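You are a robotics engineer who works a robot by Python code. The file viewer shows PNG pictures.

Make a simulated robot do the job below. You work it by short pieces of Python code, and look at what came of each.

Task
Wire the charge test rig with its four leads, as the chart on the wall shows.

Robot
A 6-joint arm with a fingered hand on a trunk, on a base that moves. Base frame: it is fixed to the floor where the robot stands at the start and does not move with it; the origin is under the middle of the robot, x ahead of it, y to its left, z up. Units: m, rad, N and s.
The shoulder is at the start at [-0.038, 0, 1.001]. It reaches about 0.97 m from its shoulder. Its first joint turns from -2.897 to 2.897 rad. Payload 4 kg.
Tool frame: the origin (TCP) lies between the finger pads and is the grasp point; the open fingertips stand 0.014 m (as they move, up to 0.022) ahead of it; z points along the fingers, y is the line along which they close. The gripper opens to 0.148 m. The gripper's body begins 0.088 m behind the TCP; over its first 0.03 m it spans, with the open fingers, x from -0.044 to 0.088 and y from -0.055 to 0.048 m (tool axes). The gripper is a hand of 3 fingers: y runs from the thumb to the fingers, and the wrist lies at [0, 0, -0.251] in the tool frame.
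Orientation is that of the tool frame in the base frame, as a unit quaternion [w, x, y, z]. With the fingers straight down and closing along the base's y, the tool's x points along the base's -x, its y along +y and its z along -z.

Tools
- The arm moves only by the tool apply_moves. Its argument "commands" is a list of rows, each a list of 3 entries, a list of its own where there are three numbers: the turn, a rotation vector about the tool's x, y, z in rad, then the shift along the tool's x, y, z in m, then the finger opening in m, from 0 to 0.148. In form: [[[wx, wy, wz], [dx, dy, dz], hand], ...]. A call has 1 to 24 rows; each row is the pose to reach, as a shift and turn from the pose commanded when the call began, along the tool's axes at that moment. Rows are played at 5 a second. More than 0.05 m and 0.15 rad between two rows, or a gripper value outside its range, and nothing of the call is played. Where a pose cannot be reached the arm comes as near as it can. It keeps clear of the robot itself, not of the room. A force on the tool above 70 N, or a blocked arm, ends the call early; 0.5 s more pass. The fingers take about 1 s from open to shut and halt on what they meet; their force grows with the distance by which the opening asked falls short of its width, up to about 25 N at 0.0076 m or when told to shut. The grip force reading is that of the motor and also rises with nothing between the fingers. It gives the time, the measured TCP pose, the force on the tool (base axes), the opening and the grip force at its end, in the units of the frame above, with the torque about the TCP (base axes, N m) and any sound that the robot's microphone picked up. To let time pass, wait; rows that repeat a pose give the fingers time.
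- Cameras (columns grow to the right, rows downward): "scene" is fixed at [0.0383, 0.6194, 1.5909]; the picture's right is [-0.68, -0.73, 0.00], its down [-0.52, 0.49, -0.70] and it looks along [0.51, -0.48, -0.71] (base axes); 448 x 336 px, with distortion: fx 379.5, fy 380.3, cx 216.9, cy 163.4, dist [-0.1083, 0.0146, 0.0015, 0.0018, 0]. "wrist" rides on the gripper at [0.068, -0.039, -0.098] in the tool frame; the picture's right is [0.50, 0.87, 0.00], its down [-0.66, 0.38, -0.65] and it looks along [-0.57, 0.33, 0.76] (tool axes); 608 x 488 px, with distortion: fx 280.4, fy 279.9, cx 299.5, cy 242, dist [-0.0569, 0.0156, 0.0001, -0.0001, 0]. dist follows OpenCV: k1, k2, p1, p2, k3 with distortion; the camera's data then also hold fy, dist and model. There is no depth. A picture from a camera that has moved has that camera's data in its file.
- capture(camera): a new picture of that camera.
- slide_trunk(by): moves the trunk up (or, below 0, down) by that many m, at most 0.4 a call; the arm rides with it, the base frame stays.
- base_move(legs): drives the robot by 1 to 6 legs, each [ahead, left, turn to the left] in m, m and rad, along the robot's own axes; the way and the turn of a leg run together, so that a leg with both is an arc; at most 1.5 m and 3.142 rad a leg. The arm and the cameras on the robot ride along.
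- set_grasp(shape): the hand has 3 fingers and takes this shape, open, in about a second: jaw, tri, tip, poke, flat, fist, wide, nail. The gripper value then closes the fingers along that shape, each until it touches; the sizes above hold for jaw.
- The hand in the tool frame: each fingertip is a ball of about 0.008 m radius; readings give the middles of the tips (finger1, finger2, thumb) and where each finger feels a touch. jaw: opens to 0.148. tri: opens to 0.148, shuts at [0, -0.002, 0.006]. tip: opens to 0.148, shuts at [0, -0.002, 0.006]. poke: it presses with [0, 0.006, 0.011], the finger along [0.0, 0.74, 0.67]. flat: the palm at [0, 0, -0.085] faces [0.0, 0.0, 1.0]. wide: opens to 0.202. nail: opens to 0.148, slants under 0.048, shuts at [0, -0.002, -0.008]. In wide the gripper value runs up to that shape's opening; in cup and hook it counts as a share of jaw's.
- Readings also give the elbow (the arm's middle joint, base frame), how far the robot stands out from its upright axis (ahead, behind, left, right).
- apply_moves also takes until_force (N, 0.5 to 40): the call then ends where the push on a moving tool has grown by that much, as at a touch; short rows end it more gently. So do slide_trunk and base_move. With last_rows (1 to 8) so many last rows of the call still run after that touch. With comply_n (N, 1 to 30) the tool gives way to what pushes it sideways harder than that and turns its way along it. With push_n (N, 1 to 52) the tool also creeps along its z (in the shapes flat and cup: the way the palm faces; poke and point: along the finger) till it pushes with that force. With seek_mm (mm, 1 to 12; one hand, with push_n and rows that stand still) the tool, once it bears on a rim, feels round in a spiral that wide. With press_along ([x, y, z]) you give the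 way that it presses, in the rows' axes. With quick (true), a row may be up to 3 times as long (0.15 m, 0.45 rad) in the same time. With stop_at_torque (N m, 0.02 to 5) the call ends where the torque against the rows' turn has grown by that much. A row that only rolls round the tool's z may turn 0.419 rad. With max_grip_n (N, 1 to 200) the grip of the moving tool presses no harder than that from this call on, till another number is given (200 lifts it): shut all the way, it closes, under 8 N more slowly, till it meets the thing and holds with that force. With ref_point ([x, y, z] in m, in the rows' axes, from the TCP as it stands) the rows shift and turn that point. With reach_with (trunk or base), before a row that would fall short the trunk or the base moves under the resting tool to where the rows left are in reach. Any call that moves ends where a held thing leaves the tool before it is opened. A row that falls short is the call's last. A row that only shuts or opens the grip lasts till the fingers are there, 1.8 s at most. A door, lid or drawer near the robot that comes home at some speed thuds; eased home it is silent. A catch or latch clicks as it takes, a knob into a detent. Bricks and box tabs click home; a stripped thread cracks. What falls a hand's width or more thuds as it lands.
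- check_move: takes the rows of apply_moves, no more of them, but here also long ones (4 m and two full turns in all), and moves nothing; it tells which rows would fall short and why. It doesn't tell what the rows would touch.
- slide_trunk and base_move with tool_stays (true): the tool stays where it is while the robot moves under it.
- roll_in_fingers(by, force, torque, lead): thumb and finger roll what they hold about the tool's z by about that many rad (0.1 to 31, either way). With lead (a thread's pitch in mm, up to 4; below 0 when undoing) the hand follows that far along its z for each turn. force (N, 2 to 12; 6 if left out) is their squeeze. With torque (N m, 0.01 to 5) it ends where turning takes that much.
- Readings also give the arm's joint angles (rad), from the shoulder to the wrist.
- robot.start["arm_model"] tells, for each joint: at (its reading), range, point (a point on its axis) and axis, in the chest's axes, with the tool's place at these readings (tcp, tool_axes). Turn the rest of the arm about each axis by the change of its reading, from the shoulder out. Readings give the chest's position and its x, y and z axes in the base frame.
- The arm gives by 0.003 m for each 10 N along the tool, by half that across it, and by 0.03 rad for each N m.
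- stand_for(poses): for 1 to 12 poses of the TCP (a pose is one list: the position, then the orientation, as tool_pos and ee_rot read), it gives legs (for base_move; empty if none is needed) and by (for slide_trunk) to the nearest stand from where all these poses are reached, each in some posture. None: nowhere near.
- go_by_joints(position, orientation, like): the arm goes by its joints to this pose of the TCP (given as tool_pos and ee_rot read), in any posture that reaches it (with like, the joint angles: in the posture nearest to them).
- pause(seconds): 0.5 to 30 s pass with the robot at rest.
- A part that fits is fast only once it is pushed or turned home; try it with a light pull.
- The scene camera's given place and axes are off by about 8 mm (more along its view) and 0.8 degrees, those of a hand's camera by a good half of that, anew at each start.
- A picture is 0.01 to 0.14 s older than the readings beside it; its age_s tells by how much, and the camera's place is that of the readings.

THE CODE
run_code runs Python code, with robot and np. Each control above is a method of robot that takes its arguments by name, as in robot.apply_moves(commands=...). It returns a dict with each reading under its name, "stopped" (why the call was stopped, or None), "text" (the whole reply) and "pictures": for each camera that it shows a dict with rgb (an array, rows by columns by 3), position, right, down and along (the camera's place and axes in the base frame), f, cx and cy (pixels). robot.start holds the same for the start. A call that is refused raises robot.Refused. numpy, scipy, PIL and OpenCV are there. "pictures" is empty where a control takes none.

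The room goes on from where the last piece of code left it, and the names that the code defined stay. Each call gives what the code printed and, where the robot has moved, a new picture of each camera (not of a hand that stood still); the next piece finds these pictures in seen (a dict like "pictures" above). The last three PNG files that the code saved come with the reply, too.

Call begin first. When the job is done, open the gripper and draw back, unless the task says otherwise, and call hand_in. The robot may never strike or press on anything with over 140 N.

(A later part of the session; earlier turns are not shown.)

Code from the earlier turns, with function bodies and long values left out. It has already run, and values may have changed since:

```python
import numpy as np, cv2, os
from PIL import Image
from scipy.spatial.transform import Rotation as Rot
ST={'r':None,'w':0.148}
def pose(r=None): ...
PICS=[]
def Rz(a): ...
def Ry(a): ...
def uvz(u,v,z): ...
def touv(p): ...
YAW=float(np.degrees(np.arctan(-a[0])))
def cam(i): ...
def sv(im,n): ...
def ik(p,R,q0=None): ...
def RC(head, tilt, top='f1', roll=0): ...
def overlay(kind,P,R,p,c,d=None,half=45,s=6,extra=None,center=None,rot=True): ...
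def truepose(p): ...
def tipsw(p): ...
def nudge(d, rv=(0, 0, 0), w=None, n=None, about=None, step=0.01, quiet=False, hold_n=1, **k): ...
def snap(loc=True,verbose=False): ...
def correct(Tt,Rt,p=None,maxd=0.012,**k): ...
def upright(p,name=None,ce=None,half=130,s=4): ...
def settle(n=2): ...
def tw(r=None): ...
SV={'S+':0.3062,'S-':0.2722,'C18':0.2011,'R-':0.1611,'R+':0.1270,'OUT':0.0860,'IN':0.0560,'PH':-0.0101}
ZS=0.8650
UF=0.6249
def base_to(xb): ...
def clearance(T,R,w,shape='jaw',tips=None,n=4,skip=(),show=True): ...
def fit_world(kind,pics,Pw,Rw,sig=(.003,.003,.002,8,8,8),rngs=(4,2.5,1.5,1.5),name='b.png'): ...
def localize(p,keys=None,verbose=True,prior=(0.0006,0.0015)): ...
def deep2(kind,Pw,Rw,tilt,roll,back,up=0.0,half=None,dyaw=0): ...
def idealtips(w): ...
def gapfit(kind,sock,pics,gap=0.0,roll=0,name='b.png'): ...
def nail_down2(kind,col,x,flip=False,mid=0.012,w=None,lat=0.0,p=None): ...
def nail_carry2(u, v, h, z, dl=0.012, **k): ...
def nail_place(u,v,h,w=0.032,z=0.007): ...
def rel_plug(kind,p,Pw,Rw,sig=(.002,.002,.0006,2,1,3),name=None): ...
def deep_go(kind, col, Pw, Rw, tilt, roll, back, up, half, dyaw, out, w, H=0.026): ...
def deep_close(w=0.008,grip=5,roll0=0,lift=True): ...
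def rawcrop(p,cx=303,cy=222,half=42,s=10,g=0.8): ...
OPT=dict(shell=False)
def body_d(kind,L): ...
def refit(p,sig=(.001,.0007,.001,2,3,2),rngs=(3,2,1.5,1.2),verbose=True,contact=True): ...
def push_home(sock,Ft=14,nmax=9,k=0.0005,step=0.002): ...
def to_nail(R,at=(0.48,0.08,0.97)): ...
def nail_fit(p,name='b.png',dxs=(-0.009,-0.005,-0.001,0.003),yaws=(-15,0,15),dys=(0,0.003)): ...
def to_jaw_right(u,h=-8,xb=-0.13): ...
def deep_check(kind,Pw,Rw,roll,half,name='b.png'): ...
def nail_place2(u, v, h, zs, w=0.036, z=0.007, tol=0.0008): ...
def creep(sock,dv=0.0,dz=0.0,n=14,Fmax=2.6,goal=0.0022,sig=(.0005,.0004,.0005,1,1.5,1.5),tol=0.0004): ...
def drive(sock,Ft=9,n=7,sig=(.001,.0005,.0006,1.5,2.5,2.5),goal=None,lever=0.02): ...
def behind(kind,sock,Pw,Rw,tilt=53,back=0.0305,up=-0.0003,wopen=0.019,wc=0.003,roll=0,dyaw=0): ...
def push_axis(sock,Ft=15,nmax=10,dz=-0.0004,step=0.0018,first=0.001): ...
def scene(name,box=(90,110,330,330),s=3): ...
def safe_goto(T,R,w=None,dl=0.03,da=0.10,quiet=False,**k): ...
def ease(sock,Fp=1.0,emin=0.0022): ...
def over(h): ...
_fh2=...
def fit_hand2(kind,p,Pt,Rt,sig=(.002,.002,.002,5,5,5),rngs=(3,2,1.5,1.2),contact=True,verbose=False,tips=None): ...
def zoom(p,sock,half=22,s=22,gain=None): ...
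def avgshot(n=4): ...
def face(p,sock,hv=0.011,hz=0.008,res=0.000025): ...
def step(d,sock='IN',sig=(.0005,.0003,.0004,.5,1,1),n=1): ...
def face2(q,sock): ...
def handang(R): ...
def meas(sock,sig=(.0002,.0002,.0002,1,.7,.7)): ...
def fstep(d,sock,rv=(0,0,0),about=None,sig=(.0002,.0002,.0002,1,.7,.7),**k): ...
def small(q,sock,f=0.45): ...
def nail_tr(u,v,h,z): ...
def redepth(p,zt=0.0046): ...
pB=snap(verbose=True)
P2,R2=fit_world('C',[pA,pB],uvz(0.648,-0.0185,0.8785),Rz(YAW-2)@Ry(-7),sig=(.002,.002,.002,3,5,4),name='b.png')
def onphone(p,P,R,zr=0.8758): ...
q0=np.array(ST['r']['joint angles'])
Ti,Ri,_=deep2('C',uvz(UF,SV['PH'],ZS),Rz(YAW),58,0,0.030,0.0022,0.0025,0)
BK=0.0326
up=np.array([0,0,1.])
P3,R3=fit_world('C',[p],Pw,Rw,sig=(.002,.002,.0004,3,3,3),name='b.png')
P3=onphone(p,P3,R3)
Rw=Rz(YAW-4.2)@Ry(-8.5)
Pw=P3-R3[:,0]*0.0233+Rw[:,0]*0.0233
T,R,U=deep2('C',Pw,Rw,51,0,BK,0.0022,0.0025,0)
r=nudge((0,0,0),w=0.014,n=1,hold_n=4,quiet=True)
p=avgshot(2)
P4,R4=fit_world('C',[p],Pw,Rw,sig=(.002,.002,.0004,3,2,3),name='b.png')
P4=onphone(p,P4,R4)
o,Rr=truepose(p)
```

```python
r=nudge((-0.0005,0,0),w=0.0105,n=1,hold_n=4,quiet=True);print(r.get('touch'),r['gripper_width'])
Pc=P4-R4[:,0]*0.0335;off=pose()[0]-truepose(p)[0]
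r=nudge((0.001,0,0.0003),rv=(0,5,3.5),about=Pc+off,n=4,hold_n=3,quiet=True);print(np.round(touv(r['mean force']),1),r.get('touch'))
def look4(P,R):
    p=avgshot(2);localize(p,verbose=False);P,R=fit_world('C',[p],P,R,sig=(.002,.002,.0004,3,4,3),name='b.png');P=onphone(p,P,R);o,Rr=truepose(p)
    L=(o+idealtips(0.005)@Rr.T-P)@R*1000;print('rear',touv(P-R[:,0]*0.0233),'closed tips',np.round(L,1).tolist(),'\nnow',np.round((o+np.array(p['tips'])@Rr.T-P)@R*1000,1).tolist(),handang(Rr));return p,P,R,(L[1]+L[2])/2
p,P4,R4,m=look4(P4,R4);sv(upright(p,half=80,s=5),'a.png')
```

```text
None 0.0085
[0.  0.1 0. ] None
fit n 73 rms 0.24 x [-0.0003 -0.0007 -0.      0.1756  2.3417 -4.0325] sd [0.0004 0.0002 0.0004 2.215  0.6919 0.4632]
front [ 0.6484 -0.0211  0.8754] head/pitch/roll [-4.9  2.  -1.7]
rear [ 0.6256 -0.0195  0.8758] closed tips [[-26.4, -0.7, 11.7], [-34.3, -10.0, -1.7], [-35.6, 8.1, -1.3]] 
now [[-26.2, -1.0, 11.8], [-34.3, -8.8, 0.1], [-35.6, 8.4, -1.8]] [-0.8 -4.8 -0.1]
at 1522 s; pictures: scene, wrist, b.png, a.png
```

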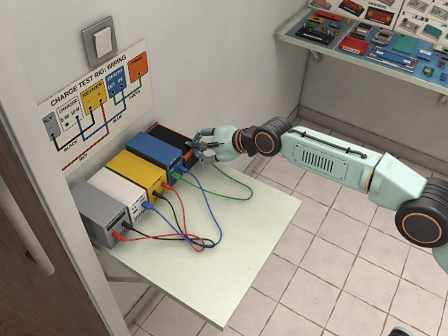

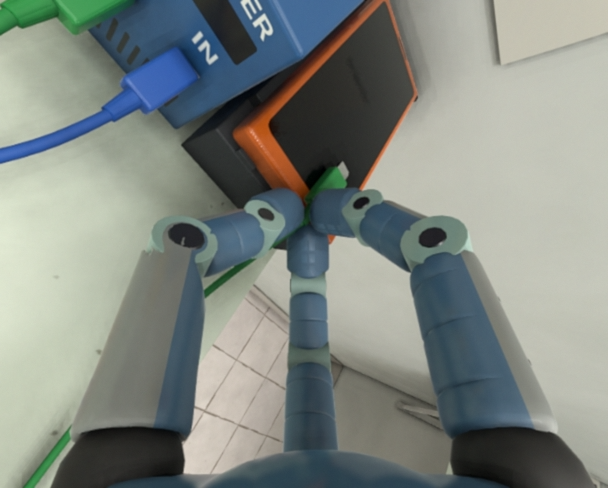

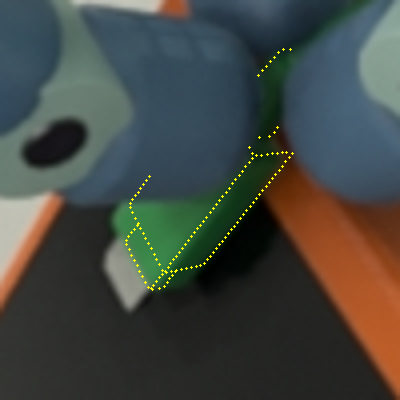

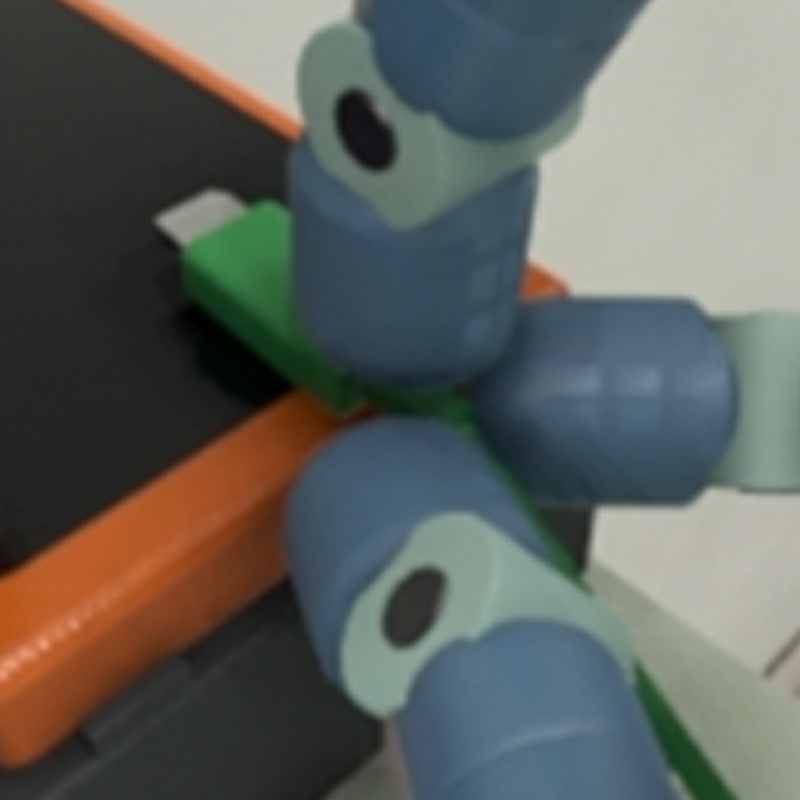

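```python
print(ST['r']['text'].split('joint angles')[0])
rear=uvz(0.6256,-0.0192,0.8758);ims=[]
for pit,hh in ((-8,-3),(-14,-3),(-8,-9)):
    Rq=Rz(YAW+hh)@Ry(pit);Pq,Rq=fit_world('C',[p],rear+Rq[:,0]*0.0233,Rq,sig=(.002,.002,.0006,3,4,3),name=None);Pq=onphone(p,Pq,Rq);print('  rear',touv(Pq-Rq[:,0]*0.0233))
    ims.append(np.rot90(overlay('C',Pq,Rq,p,cam(p),None,45,7,rot=False)))
sv(np.hstack(ims),'b.png')
sv(np.hstack([np.array(Image.fromarray(x['rgb']).resize((790,634))) for x in (PICS[-4],p)]),'a.png')
scene('c.png')
```

```text
t: 1521.6
tool_pos: [0.5984, 0.1295, 0.8814]
ee_rot: [0.068, 0.825, 0.326, 0.455]
wrist_force: [-0.4, 0.8, -0.3]
mean force: [-0.01, 0.08, 0.05]
moment: [0.02, -0.04, -0.02]
gripper_width: 0.0065
finger_force: 0.2
shape: jaw
fingertips: [[0.0091, 0.0056, 0.0056], [-0.0071, 0.0049, 0.0046], [-0.0002, -0.011, 0.0058]]

fit n 77 rms 0.34 x [-0.0001  0.0009  0.0005 -0.7814 -0.2236  3.6695] sd [0.0004 0.0003 0.0005 1.6555 0.8171 0.6018]
front [ 0.6485 -0.0187  0.8795] head/pitch/roll [ 0.7 -8.2 -1.3]
  rear [ 0.6258 -0.0193  0.8758]
fit n 77 rms 0.33 x [-0.0005  0.0014  0.0001 -0.4703  6.6172  3.2933] sd [0.0003 0.0003 0.0005 1.6222 0.8233 0.5827]
front [ 0.648  -0.0183  0.8801] head/pitch/roll [ 0.3 -7.4 -1.1]
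  rear [ 0.6258 -0.0194  0.8758]
fit n 76 rms 0.33 x [-0.0004  0.0021  0.0006  0.1198 -0.3123  8.8052] sd [0.0004 0.0003 0.0005 1.6821 0.7825 0.5457]
front [ 0.6484 -0.0188  0.8796] head/pitch/roll [-0.1 -8.2 -1.1]
  rear [ 0.6257 -0.0191  0.8758]
at 1522 s; pictures: b.png, a.png, c.png
```

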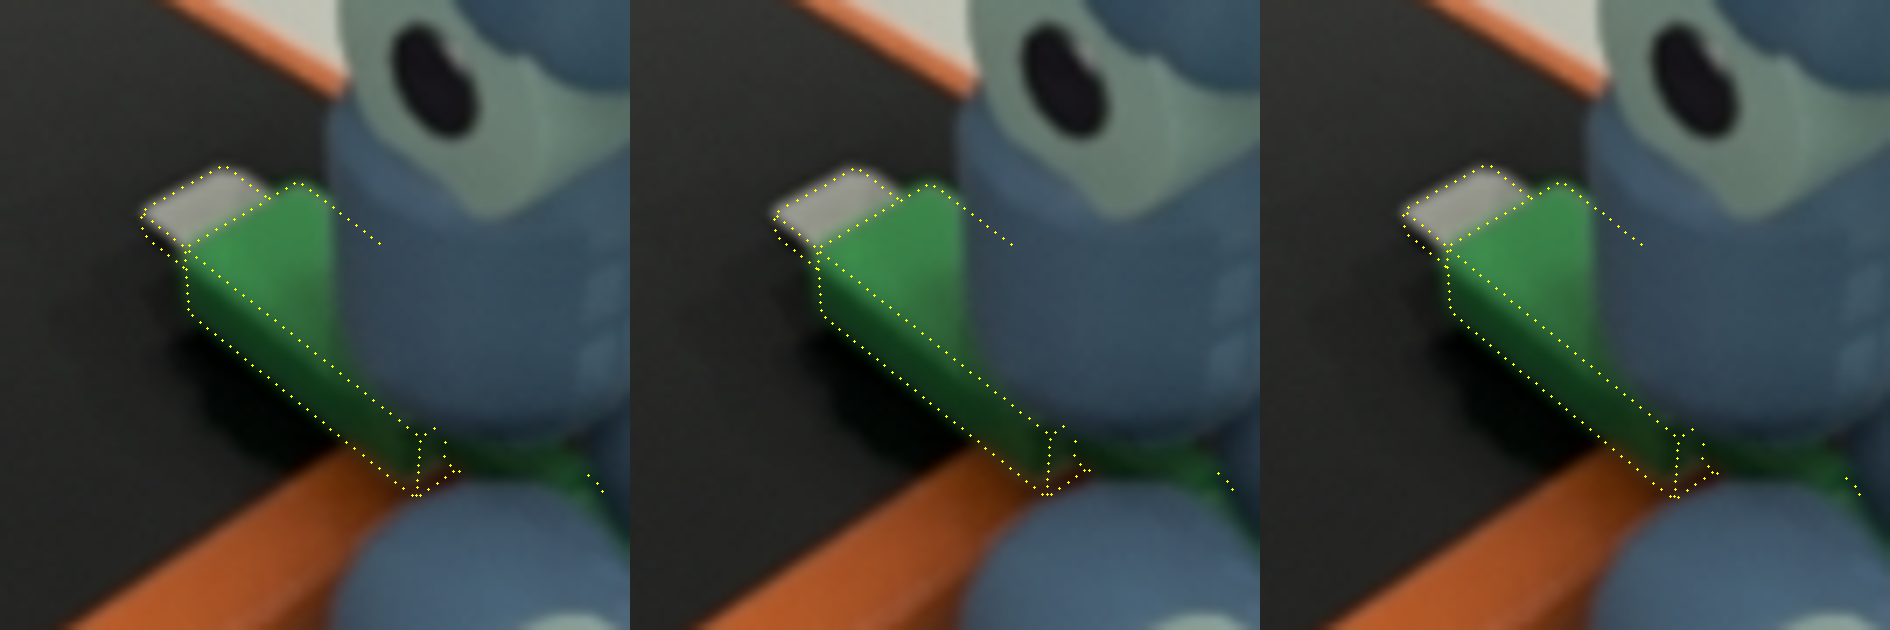

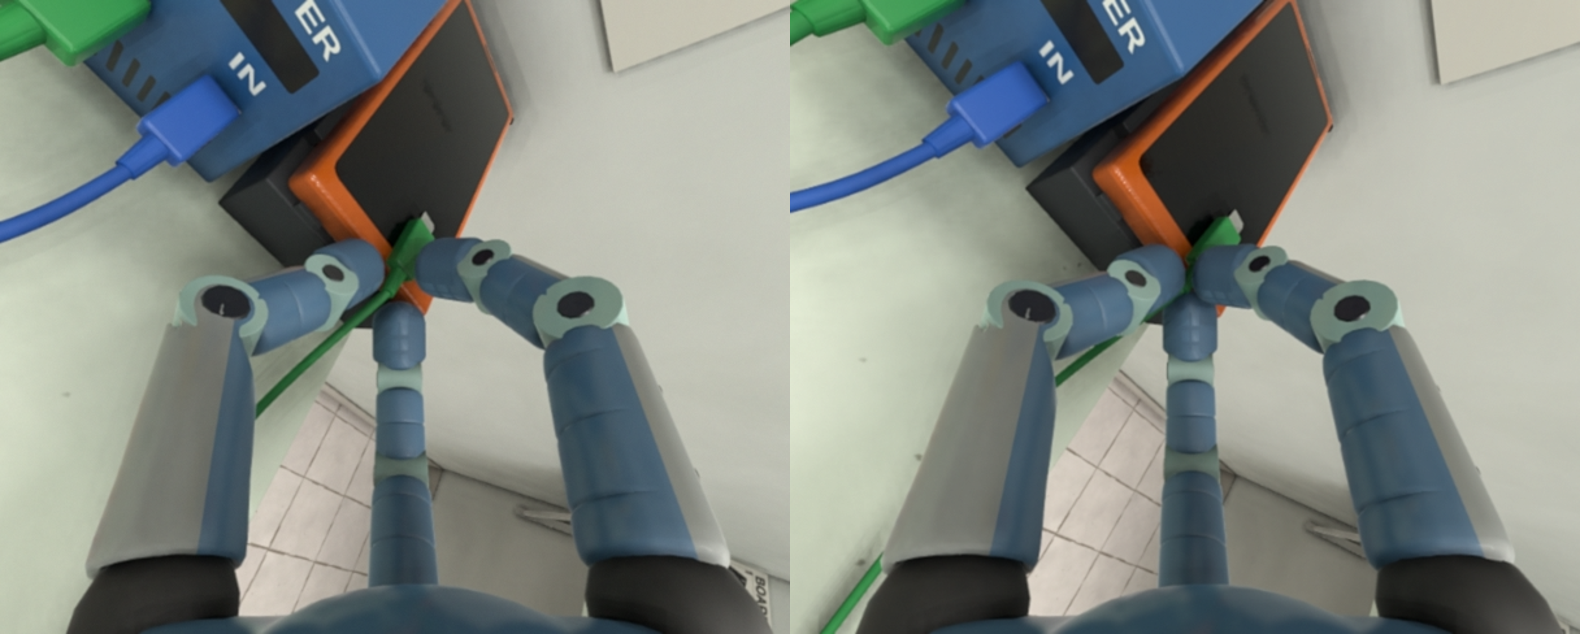

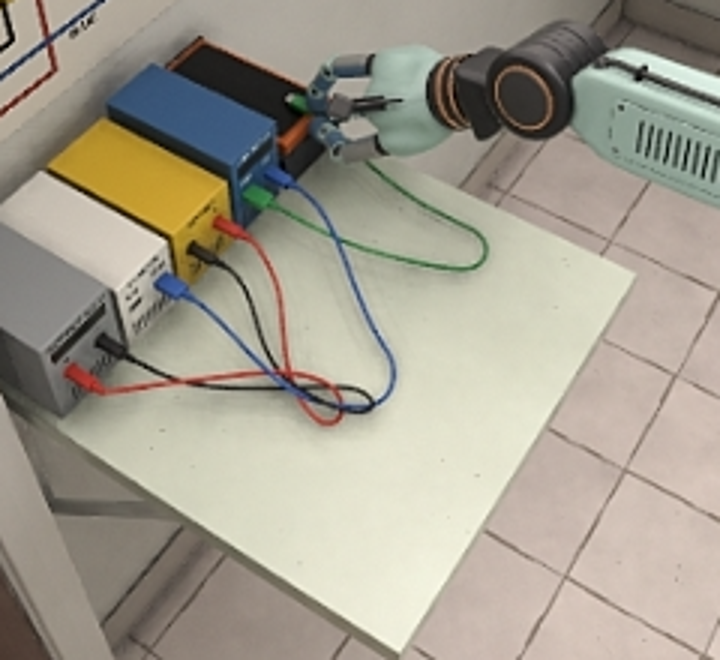

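```python
r=nudge((0,0,0.0005),w=0.0135,n=1,hold_n=5,quiet=True);print(r['gripper_width'],r.get('touch'))
def look5():
    p=avgshot(2);localize(p,verbose=False);best=None
    for pit in (0,-8):
        Rq=Rz(YAW-1)@Ry(pit);Pq,Rq=fit_world('C',[p],rear+Rq[:,0]*0.0233,Rq,sig=(.002,.002,.0006,3,4,3),name=None);Pq=onphone(p,Pq,Rq)
        o,Rr=truepose(p);s=_fh2('C',p,Rr.T@(Pq-o),Rr.T@Rq,sig=(1e-5,)*3+(.01,)*3,rngs=(1.5,),contact=False)[2]
        if best is None or s>best[0]: best=(s,Pq,Rq)
    s,P,R=best;t=tipsw(p);print('score',round(s,2),'rear',touv(P-R[:,0]*0.0233),'ang',np.round(Rot.from_matrix(Rz(YAW).T@R).as_euler('ZYX',degrees=True),1),'tips uvz',t[1:].tolist(),'\n  in plug',np.round((o+np.array(p['tips'])@Rr.T-P)@R*1000,1).tolist())
    return p,P,R,np.rot90(overlay('C',P,R,p,cam(p),None,50,6,rot=False))
p,P4,R4,im0=look5();ims=[im0]
for i in range(4):
    r=nudge((0.001,0,0),n=1,hold_n=3,quiet=True);F=touv(r['mean force']);q=snap();t=tipsw(q);print(np.round(F,1),r.get('touch'),t[1:].tolist())
    if F[0]<-0.9 or t[1:,0].mean()>0.6175: break
p,P4,R4,im=look5();sv(np.hstack([im0,im]),'b.png')
```

```text
0.0137 None
fit n 94 rms 0.34 x [ 0.0005 -0.0001  0.0007 -0.7628 -1.5487  1.908 ] sd [0.0004 0.0003 0.0005 1.5216 0.6669 0.5497]
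front [ 0.6494 -0.0193  0.8768] head/pitch/roll [ 0.9 -1.5 -0.8]
fit n 94 rms 0.34 x [-0.0003  0.0006  0.0001 -0.9934  7.1887  1.3454] sd [0.0003 0.0003 0.0005 1.5052 0.6274 0.5045]
front [ 0.6485 -0.0187  0.8776] head/pitch/roll [ 0.3 -0.8 -1.1]
score 0.49 rear [ 0.6264 -0.0199  0.8758] ang [ 0.9 -1.5 -0.8] tips uvz [[0.6132455857140661, -0.03137230575581519, 0.8748492581989034], [0.6136989066622212, -0.006374350030516006, 0.873918285764325]] 
  in plug [[-24.4, 0.2, 15.2], [-36.6, -11.2, -0.7], [-35.8, 13.8, -1.4]]
[ 0.2  0.1 -0.1] None [[0.6146269258553823, -0.03170041799373253, 0.8750326519495454], [0.6150511768307002, -0.006702213458920328, 0.8740946854546022]]
[-0.8  0.2  0.3] [None, [-0.008, 0.0105, 0.0149], None] [[0.6144894410186541, -0.03274457553270943, 0.8734313026996604], [0.6163402876784427, -0.006792581218408192, 0.8730872710842204]]
[-2.3  0.2  1. ] [None, [-0.0089, 0.01, 0.0154], None] [[0.6157215510241163, -0.0323138415189986, 0.8730082211559959], [0.6172115975910445, -0.006119964822844125, 0.8731831064185037]]
fit n 96 rms 0.34 x [ 0.0011  0.0005  0.0004 -1.2204 -0.3004  0.612 ] sd [0.0004 0.0003 0.0005 1.7273 0.6559 0.5383]
front [ 0.65   -0.019   0.8763] head/pitch/roll [-0.4 -0.3 -1.2]
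fit n 96 rms 0.34 x [ 0.0001  0.0013  0.     -1.2496  8.3604  0.1124] sd [0.0003 0.0003 0.0005 1.7704 0.6062 0.5005]
front [ 0.6489 -0.0183  0.8773] head/pitch/roll [-1.   0.4 -1.3]
score 0.46 rear [ 0.6269 -0.0191  0.8758] ang [-0.4 -0.3 -1.2] tips uvz [[0.6157241669109524, -0.03231357228796516, 0.8730054400428426], [0.6172141673850574, -0.006119692863583831, 0.8731803093887497]] 
  in plug [[-21.8, -0.5, 14.4], [-34.4, -13.3, -3.0], [-33.1, 12.9, -2.3]]
at 1527 s; pictures: scene, wrist, b.png
```

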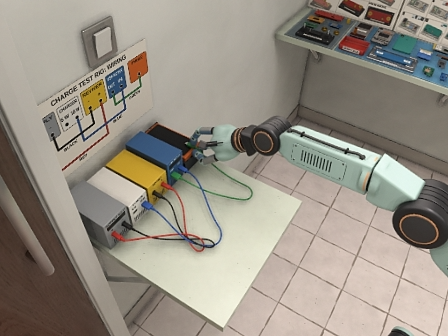

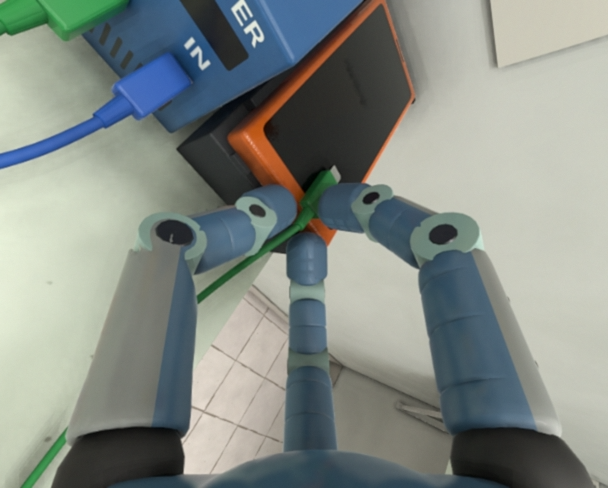

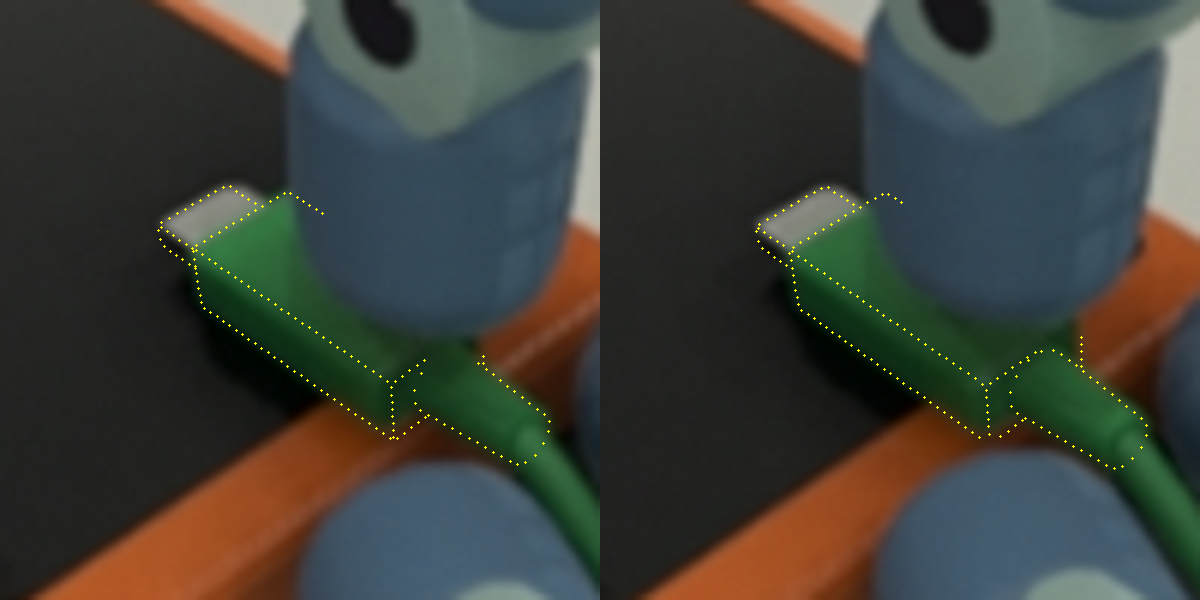

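```python
r=nudge((-0.0018,0,0.002),n=2,hold_n=3,quiet=True);q=snap();print(np.round(touv(r['mean force']),1),np.round(tipsw(q)[1:],4).tolist())
r=nudge((0,0,0),w=0.0095,n=1,hold_n=4,max_grip_n=2.5,quiet=True);print(r['gripper_width'],r['finger_force'])
r=nudge((0,0,0),w=0.0055,n=1,hold_n=5,max_grip_n=2.5,quiet=True);print(r['gripper_width'],r['finger_force'],r.get('touch'))
rear=uvz(0.6267,-0.0191,0.8758)
p,P4,R4,im0=look5()
r=nudge((-0.0035,0,0),n=4,hold_n=3,quiet=True);rear=uvz(0.624,-0.0191,0.8758)
p,P4,R4,im=look5();sv(np.hstack([im0,im]),'b.png')
```

```text
[-0.4 -0.3  0.3] [[0.6153, -0.0323, 0.8762], [0.6162, -0.0057, 0.876]]
0.0096 0.0
0.0074 2.2 None
fit n 61 rms 0.31 x [ 0.0003 -0.0005  0.0002 -1.275  -0.0311  0.44  ] sd [0.0006 0.0004 0.0005 1.6398 1.0335 0.8662]
front [ 0.6503 -0.0199  0.876 ] head/pitch/roll [-0.6 -0.  -1.3]
fit n 61 rms 0.31 x [-0.0008  0.0003 -0.0001 -0.8169  7.8425  0.7831] sd [0.0004 0.0003 0.0005 1.6171 1.0197 0.8381]
front [ 0.6491 -0.0191  0.8772] head/pitch/roll [-0.3 -0.2 -0.9]
score 0.48 rear [ 0.6271 -0.0198  0.8758] ang [-0.6 -0.  -1.3] tips uvz [[0.6158827079198059, -0.02680333532252659, 0.8781156391956749], [0.6160011444885355, -0.010652334111478217, 0.878655206299844]] 
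  in plug [[-27.6, 0.3, 13.2], [-34.5, -7.1, 2.2], [-34.5, 9.0, 3.1]]
fit n 61 rms 0.33 x [-0.0009 -0.0006  0.0001 -0.8028  0.1658  1.3239] sd [0.0006 0.0004 0.0005 1.5762 0.9948 0.8786]
front [ 0.6464 -0.0199  0.8759] head/pitch/roll [ 0.3  0.2 -0.8]
fit n 69 rms 0.25 x [0.0013 0.0005 0.     3.2601 5.714  3.6405] sd [0.0005 0.0003 0.0005 2.0479 2.1088 1.5419]
front [ 0.6485 -0.0182  0.8781] head/pitch/roll [ 2.8 -2.4  2.9]
score 0.48 rear [ 0.6232 -0.0201  0.8758] ang [ 0.3  0.2 -0.8] tips uvz [[0.6123808748643904, -0.027648460487823334, 0.8775917897322594], [0.6124891495298713, -0.01149685157758145, 0.8781150546817925]] 
  in plug [[-27.2, -0.0, 12.7], [-34.2, -7.5, 1.7], [-34.0, 8.6, 2.4]]
at 1532 s; pictures: scene, wrist, b.png
```

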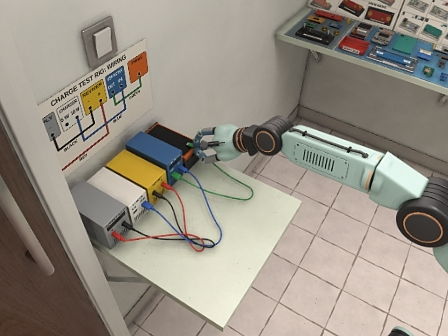

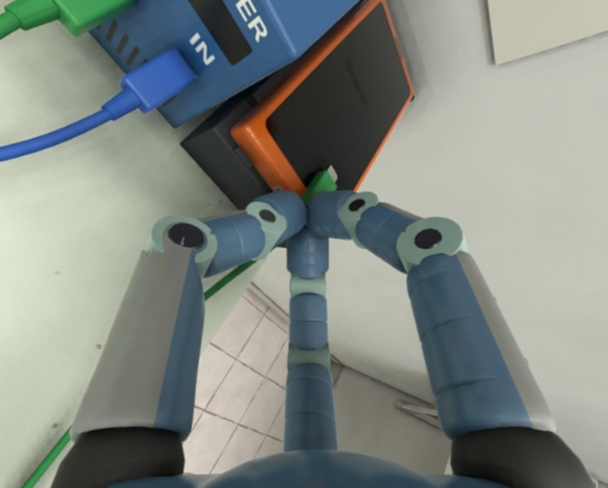

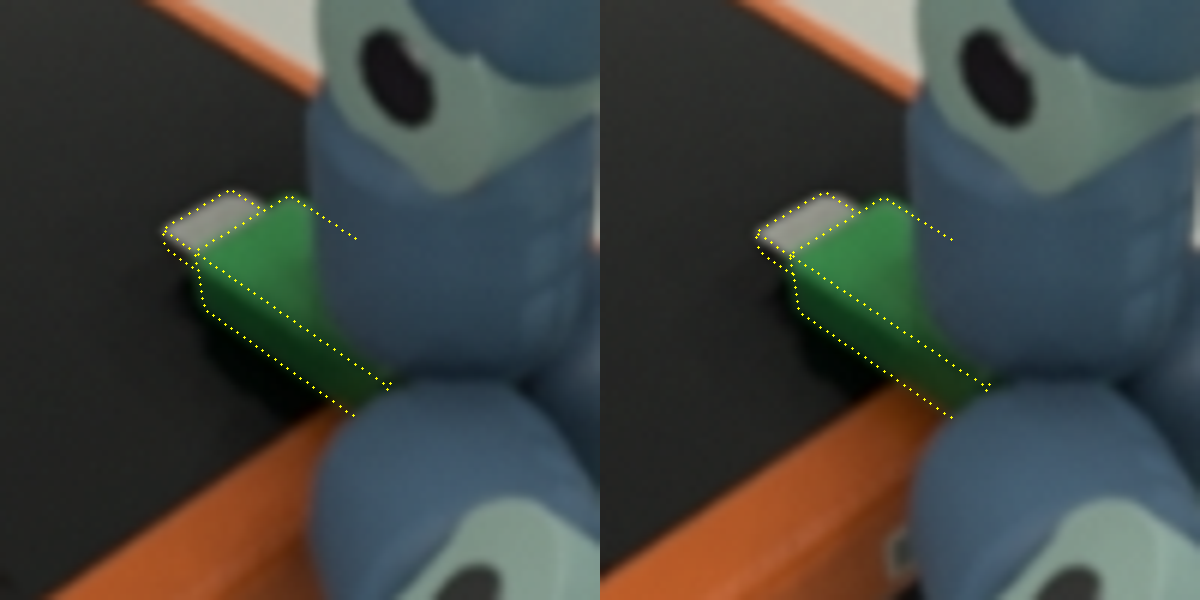

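```python
r=nudge((0,0,0),w=0.0135,n=1,hold_n=5,quiet=True);print(r['gripper_width'],r.get('touch'))
rear=uvz(0.6232,-0.0200,0.8758)
p,P4,R4,im0=look5()
t=tipsw(p);m=t[1:].mean(0);ax=touv(P4-R4[:,0]*0.0314);d=ax+[0,0,-0.0010]-m;print(np.round(d*1000,1))
r=nudge(np.clip(d,[-0.001,-0.001,-0.0012],[0.004,0.001,0.001]),n=4,hold_n=3,quiet=True);print(np.round(touv(r['mean force']),1),r.get('touch'))
p,P4,R4,im=look5();sv(np.hstack([im0,im]),'b.png')
```

```text
0.0128 None
fit n 91 rms 0.33 x [ 0.      0.0005  0.0002 -1.1584 -0.135   2.0886] sd [0.0004 0.0003 0.0005 1.7129 0.6405 0.5427]
front [ 0.6465 -0.0194  0.876 ] head/pitch/roll [ 1.1 -0.1 -1.2]
fit n 91 rms 0.33 x [-0.0008  0.0012 -0.0002 -0.8949  8.512   1.4872] sd [0.0003 0.0003 0.0005 1.7326 0.5989 0.5131]
front [ 0.6456 -0.0189  0.8769] head/pitch/roll [ 0.4  0.5 -1. ]
score 0.49 rear [ 0.6233 -0.02    0.8758] ang [ 1.1 -0.1 -1.2] tips uvz [[0.6112017108150563, -0.03219471784264841, 0.8754997222665395], [0.6118323768710981, -0.007295092568445877, 0.8751981902946835]] 
  in plug [[-21.5, 0.2, 18.1], [-35.6, -12.0, -0.5], [-34.5, 12.9, -0.3]]
[ 3.7 -0.4 -0.6]
[-0.  -0.3  0.1] None
fit n 87 rms 0.33 x [ 0.0001  0.0006  0.     -1.6438 -0.4407  2.2848] sd [0.0004 0.0003 0.0004 1.7129 0.6468 0.5478]
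front [ 0.6466 -0.0193  0.8759] head/pitch/roll [ 1.3 -0.4 -1.7]
fit n 86 rms 0.33 x [-0.0007  0.0013 -0.0005 -1.0598  8.11    1.7047] sd [0.0003 0.0003 0.0005 1.7534 0.6256 0.5479]
front [ 0.6458 -0.0188  0.8767] head/pitch/roll [ 0.6  0.1 -1.2]
score 0.53 rear [ 0.6232 -0.0198  0.8758] ang [ 1.3 -0.4 -1.7] tips uvz [[0.615201848770689, -0.03132174611440687, 0.8753387629770839], [0.6158432987169049, -0.006422331998270306, 0.8750425896500601]] 
  in plug [[-17.3, 0.7, 18.0], [-31.6, -11.3, -0.7], [-30.4, 13.5, -0.3]]
at 1535 s; pictures: scene, wrist, b.png
```

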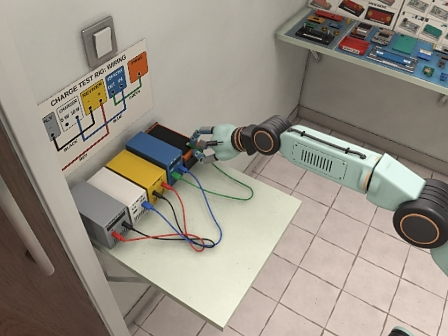

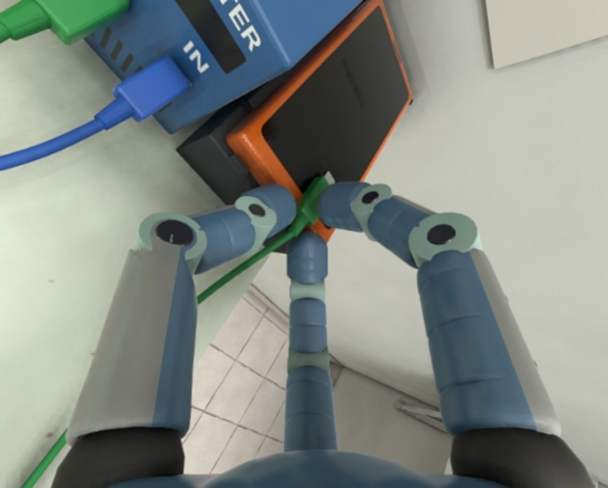

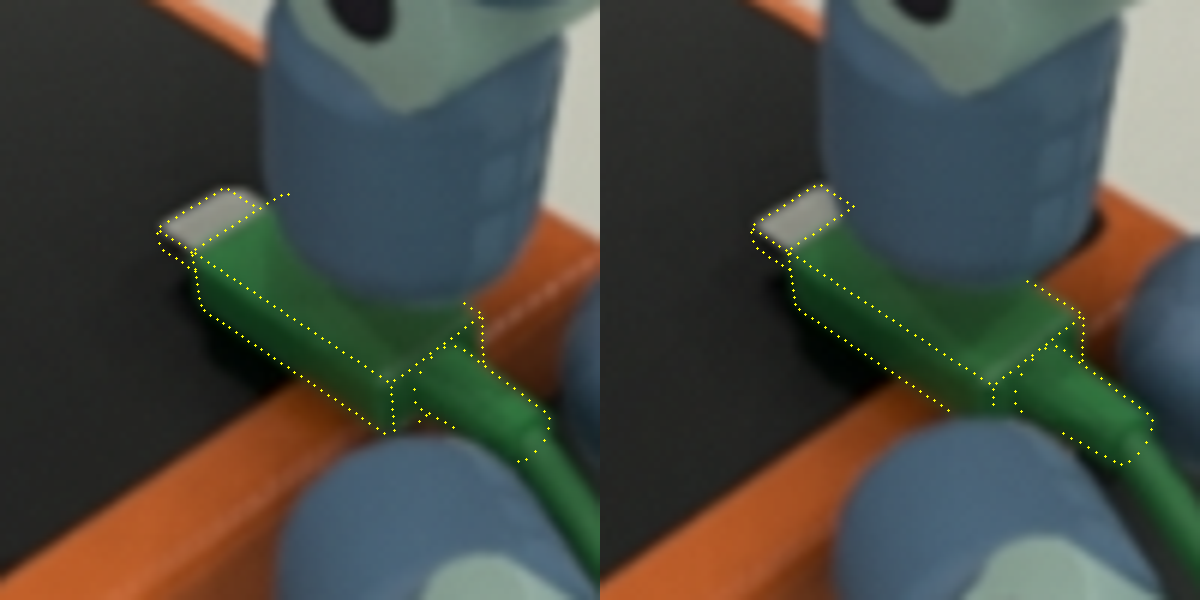

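```python
r=nudge((0,-0.0012,-0.0005),n=2,hold_n=3,quiet=True);q=snap();print(np.round(touv(r['mean force']),1),r.get('touch'),np.round(tipsw(q)[1:],4).tolist())
r=nudge((0,0,0),w=0.0095,n=1,hold_n=4,max_grip_n=3,quiet=True);print(r['gripper_width'],r['finger_force'])
r=nudge((0,0,0),w=0.0055,n=1,hold_n=5,max_grip_n=3,quiet=True);print(r['gripper_width'],r['finger_force'],r.get('touch'))
p,P4,R4,im0=look5();o,Rr=truepose(p);Pt0,Rt0=Rr.T@(P4-o),Rr.T@R4
ST['g']=dict(kind='C',col='g',top='f1');ST['Pt'],ST['Rt']=Pt0,Rt0;ST['croll']=0;OPT['C']=Pt0-Rt0[:,0]*0.0308;OPT['shell']=True
r=nudge((0,0,0.006),n=5,hold_n=4,quiet=True);p=avgshot(2);im=refit(p,sig=(.001,.001,.001,3,6,5))
sv(np.hstack([im0,cv2.resize(np.ascontiguousarray(im),(600,600))]),'b.png')
```

```text
[-0.1  0.4 -0. ] None [[0.6156, -0.0329, 0.8748], [0.6162, -0.0081, 0.8745]]
0.0088 0.1
0.0073 3.1 None
fit n 54 rms 0.34 x [ 0.0008  0.0003 -0.     -1.5762  1.1108  0.9899] sd [0.0006 0.0004 0.0006 1.6336 0.9927 0.9266]
front [ 0.6473 -0.0199  0.8756] head/pitch/roll [-0.   1.1 -1.6]
fit n 54 rms 0.34 x [-0.0005  0.0011 -0.0002 -1.3099  8.9907  1.2643] sd [0.0004 0.0003 0.0006 1.6749 0.994  0.9068]
front [ 0.6459 -0.019   0.8769] head/pitch/roll [ 0.2  1.  -1.4]
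score 0.51 rear [ 0.6241 -0.02    0.8758] ang [-0.   1.1 -1.6] tips uvz [[0.6170662480117656, -0.02828678991829568, 0.8778434904980378], [0.6170941736633743, -0.012571246067223204, 0.8777390796604795]] 
  in plug [[-24.0, -0.2, 13.2], [-30.4, -8.3, 1.7], [-30.4, 7.4, 2.0]]
fit2 n 94 score 0.54 x [-0.2  0.4 -1.6] [2.9 9.6 1. ] sd [0.61 0.29 0.57] [1.3 1.1 1. ] tip d [15.4  8.1  7.8]
plug front uvz [ 0.6458 -0.02    0.8771] head/pitch(down+)/roll [ 0.9 10.7  1.5] 
 tips in plug frame mm [[-26.1, 0.3, 13.1], [-30.7, -8.3, 1.1], [-30.4, 7.4, 0.7]]
at 1541 s; pictures: scene, wrist, b.png
```

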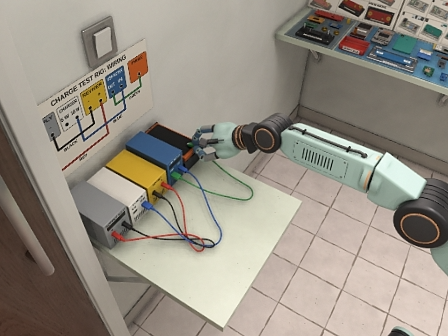

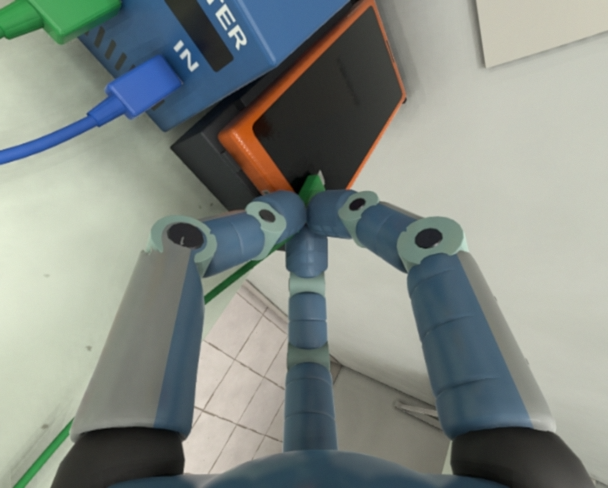

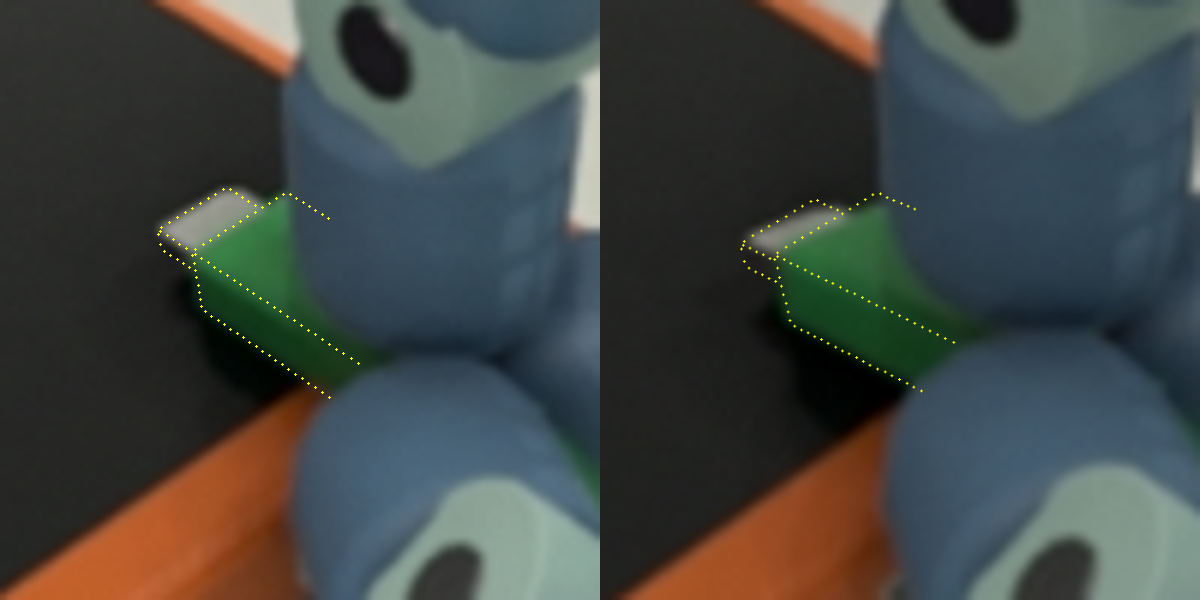

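```python
im0=refit(p,sig=(.001,.001,.001,3,6,5))
r=nudge((0,0,0.0035),n=4,hold_n=4,quiet=True);p=avgshot(2);print(r['gripper_width'],r['finger_force'],r.get('touch'));im=refit(p,sig=(.001,.001,.001,3,6,5));im=refit(p,sig=(.001,.001,.001,3,6,5))
sv(np.hstack([im0,im]),'b.png')
```

```text
fit2 n 94 score 0.5 x [ 0.5 -0.1 -0.4] [ 1.6  1.1 -1.8] sd [0.5  0.32 0.4 ] [1.5 1.4 1.4] tip d [16.5  8.5  8.3]
plug front uvz [ 0.6462 -0.0206  0.8764] head/pitch(down+)/roll [-0.8 11.8  2.7] 
 tips in plug frame mm [[-26.9, 0.4, 13.3], [-31.0, -8.7, 1.4], [-31.2, 7.0, 0.5]]
0.0073 2.4 None
fit2 n 96 score 0.51 x [ 0.6  0.5 -1.4] [10.5  7.3 -1.2] sd [0.55 0.31 0.35] [1.4 1.2 1.7] tip d [15.4  9.2  8.6]
plug front uvz [ 0.6474 -0.0192  0.8765] head/pitch(down+)/roll [-1.1 19.2 13.2] 
 tips in plug frame mm [[-29.3, 2.1, 12.7], [-31.8, -9.1, 2.3], [-32.0, 6.2, -1.4]]
fit2 n 94 score 0.52 x [ 0.3 -0.2 -0.3] [ 3.9 -0.6  0.2] sd [0.56 0.36 0.28] [1.3 1.  2. ] tip d [16.8  9.2  8.7]
plug front uvz [ 0.6476 -0.0193  0.8762] head/pitch(down+)/roll [-1.  18.6 17.2] 
 tips in plug frame mm [[-29.5, 3.2, 13.0], [-32.1, -8.6, 3.4], [-32.3, 6.3, -1.4]]
at 1543 s; pictures: scene, wrist, b.png
```

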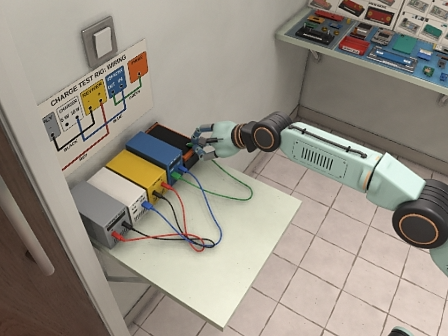

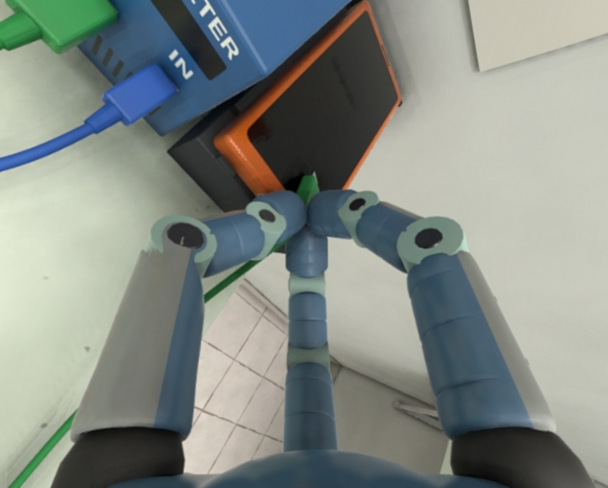

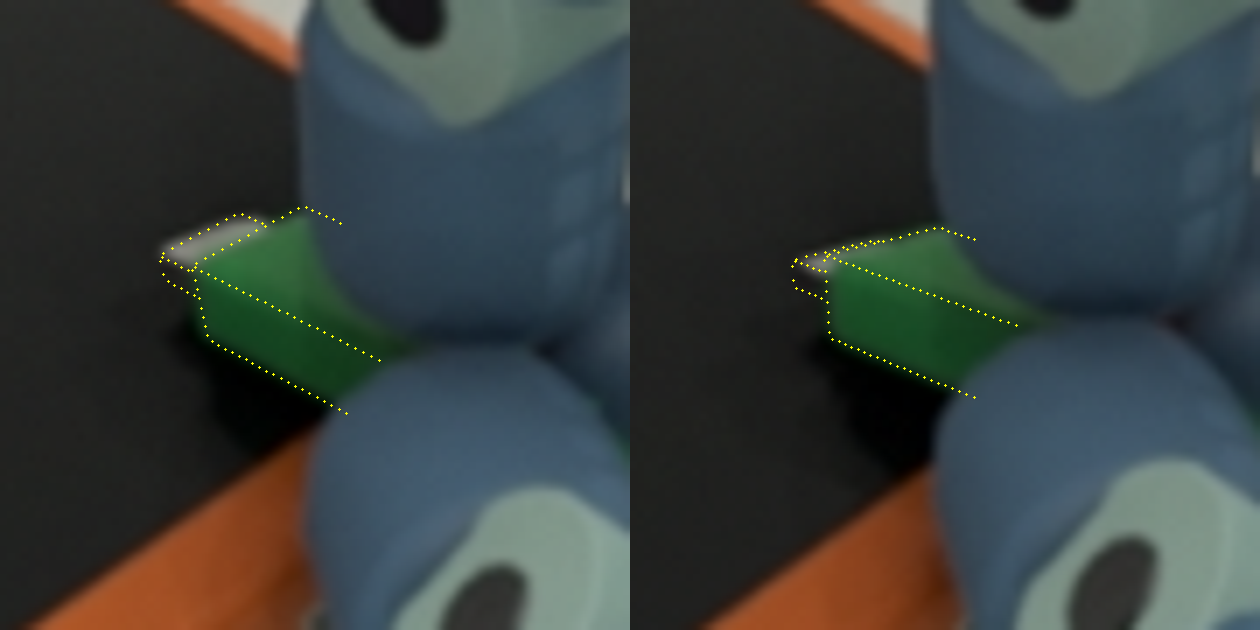

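```python
r=nudge((0,0,-0.0095),n=9,hold_n=3,quiet=True);print(np.round(touv(r['mean force']),1),r['gripper_width'],r['finger_force'],r.get('touch'))
rear=uvz(0.6241,-0.0200,0.8758)
p,P4,R4,im=look5();sv(im,'b.png');sv(upright(p,half=80,s=5),'a.png')
```

```text
[-0.1  0.3  0.5] 0.0073 2.5 None
fit n 56 rms 0.32 x [ 0.      0.0006 -0.0001 -1.0565 -2.793   1.1162] sd [0.0006 0.0004 0.0006 1.6461 0.9888 0.8953]
front [ 0.6474 -0.0196  0.8763] head/pitch/roll [ 0.1 -2.8 -1.1]
fit n 56 rms 0.32 x [-0.0012  0.0014 -0.0002 -0.962   5.1258  1.4173] sd [0.0004 0.0003 0.0006 1.6596 0.9813 0.8623]
front [ 0.6461 -0.0187  0.8776] head/pitch/roll [ 0.4 -2.9 -1.1]
score 0.47 rear [ 0.6237 -0.0192  0.8758] ang [ 0.1 -2.8 -1.1] tips uvz [[0.6178185843848869, -0.027274903299321522, 0.8765127623847062], [0.6171854558028532, -0.01234639557816175, 0.876168080766564]] 
  in plug [[-22.6, -0.7, 11.6], [-29.2, -8.1, 0.8], [-29.8, 6.9, 0.8]]
at 1545 s; pictures: scene, wrist, b.png, a.png
```

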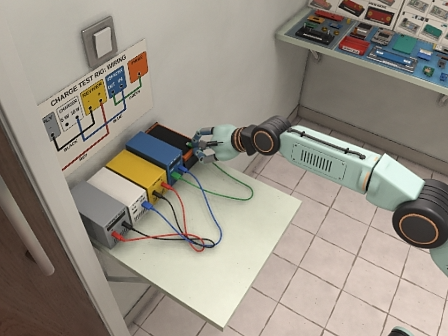

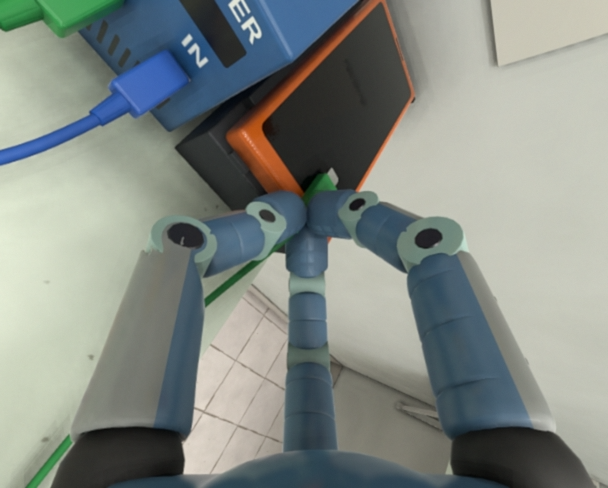

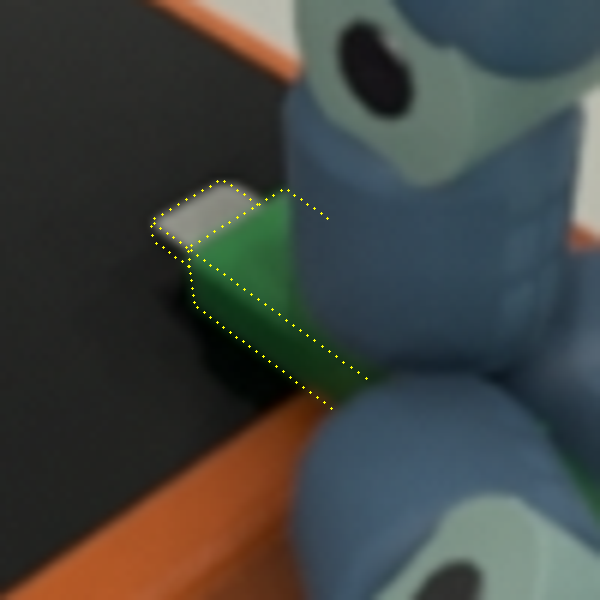

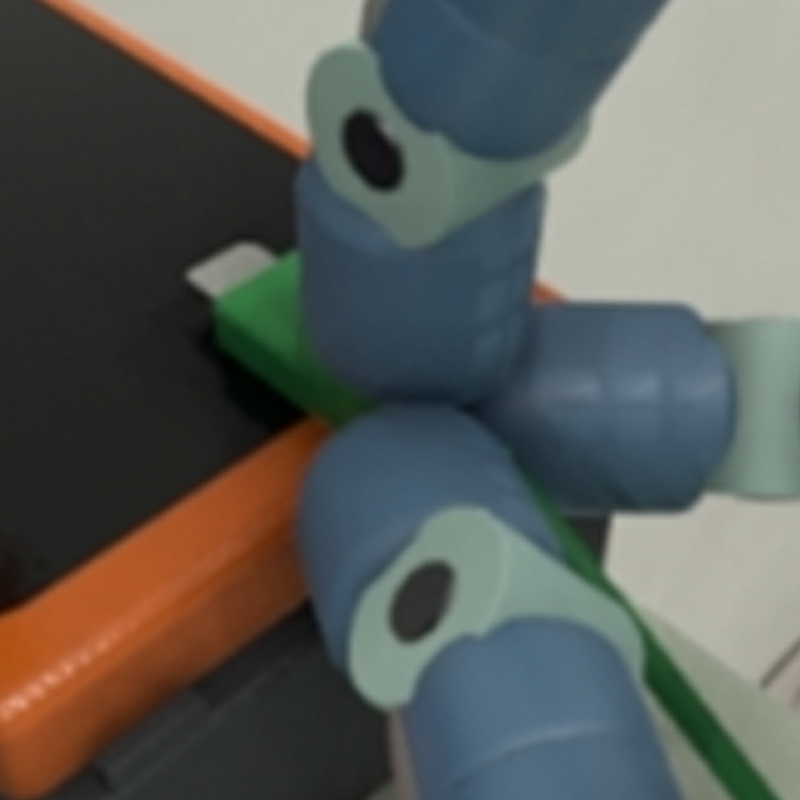

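```python
r=nudge((0,0,0),w=0.0,n=1,hold_n=6,max_grip_n=8,quiet=True);print(r['gripper_width'],r['finger_force'],r.get('touch'));tw()
p,P4,R4,im0=look5();o,Rr=truepose(p);Pt0,Rt0=Rr.T@(P4-o),Rr.T@R4
ST['Pt'],ST['Rt']=Pt0,Rt0;OPT['C']=Pt0-Rt0[:,0]*0.0308
r=nudge((0,0,0.006),n=5,hold_n=4,quiet=True);print(r['gripper_width'],r['finger_force'],r.get('touch'));p=avgshot(2);im=refit(p,sig=(.001,.001,.001,3,6,5));im=refit(p,sig=(.001,.001,.001,3,6,5))
sv(np.hstack([im0,cv2.resize(np.ascontiguousarray(im),(600,600))]),'b.png')
```

```text
0.0 8.2 None
   tips z-ZT [65.7 57.  56.7] f1-f2 gap 12.5 tool [[7.0, 3.7, 7.1], [-5.5, 3.2, 6.5], [0.0, -5.0, 7.9]]
fit n 60 rms 0.31 x [ 0.0027  0.0003  0.0004 -1.7464  1.4284  4.1824] sd [0.0006 0.0003 0.0005 1.5649 0.9951 0.8867]
front [ 0.6501 -0.0193  0.8759] head/pitch/roll [ 3.2  1.5 -1.7]
fit n 59 rms 0.3 x [ 0.0014  0.0011 -0.     -0.7526  9.3748  4.7168] sd [0.0004 0.0003 0.0005 1.5417 0.9763 0.8708]
front [ 0.6487 -0.0183  0.8772] head/pitch/roll [ 3.6  1.4 -1. ]
score 0.45 rear [ 0.6273 -0.0211  0.8758] ang [ 3.2  1.5 -1.7] tips uvz [[0.6181040135249157, -0.0266816800572945, 0.8779516292800839], [0.6197754945343957, -0.016854297146617347, 0.8776711005616283]] 
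  in plug [[-25.8, -0.1, 10.8], [-32.9, -5.1, 1.8], [-30.7, 4.6, 1.8]]
0.0 3.6 None
fit2 n 105 score 0.63 x [-0.3  0.4 -1.6] [0.6 9.9 0.5] sd [0.59 0.3  0.52] [1.1 1.  0.9] tip d [15.3  8.2  7.8]
plug front uvz [ 0.6505 -0.0185  0.8766] head/pitch(down+)/roll [ 3.5 11.3 -1. ] 
 tips in plug frame mm [[-27.5, -0.2, 10.3], [-33.0, -5.3, 0.3], [-32.1, 5.6, 0.6]]
fit2 n 105 score 0.61 x [ 0.6 -0.1 -0.5] [-3.8  0.3 -2.1] sd [0.48 0.32 0.41] [1.1 1.3 1.1] tip d [16.8  8.6  8.3]
plug front uvz [ 0.651  -0.0192  0.8759] head/pitch(down+)/roll [ 1.4 11.5 -5.2] 
 tips in plug frame mm [[-28.2, -1.3, 10.8], [-33.4, -5.9, 0.4], [-32.9, 5.0, 1.4]]
at 1549 s; pictures: scene, wrist, b.png
```

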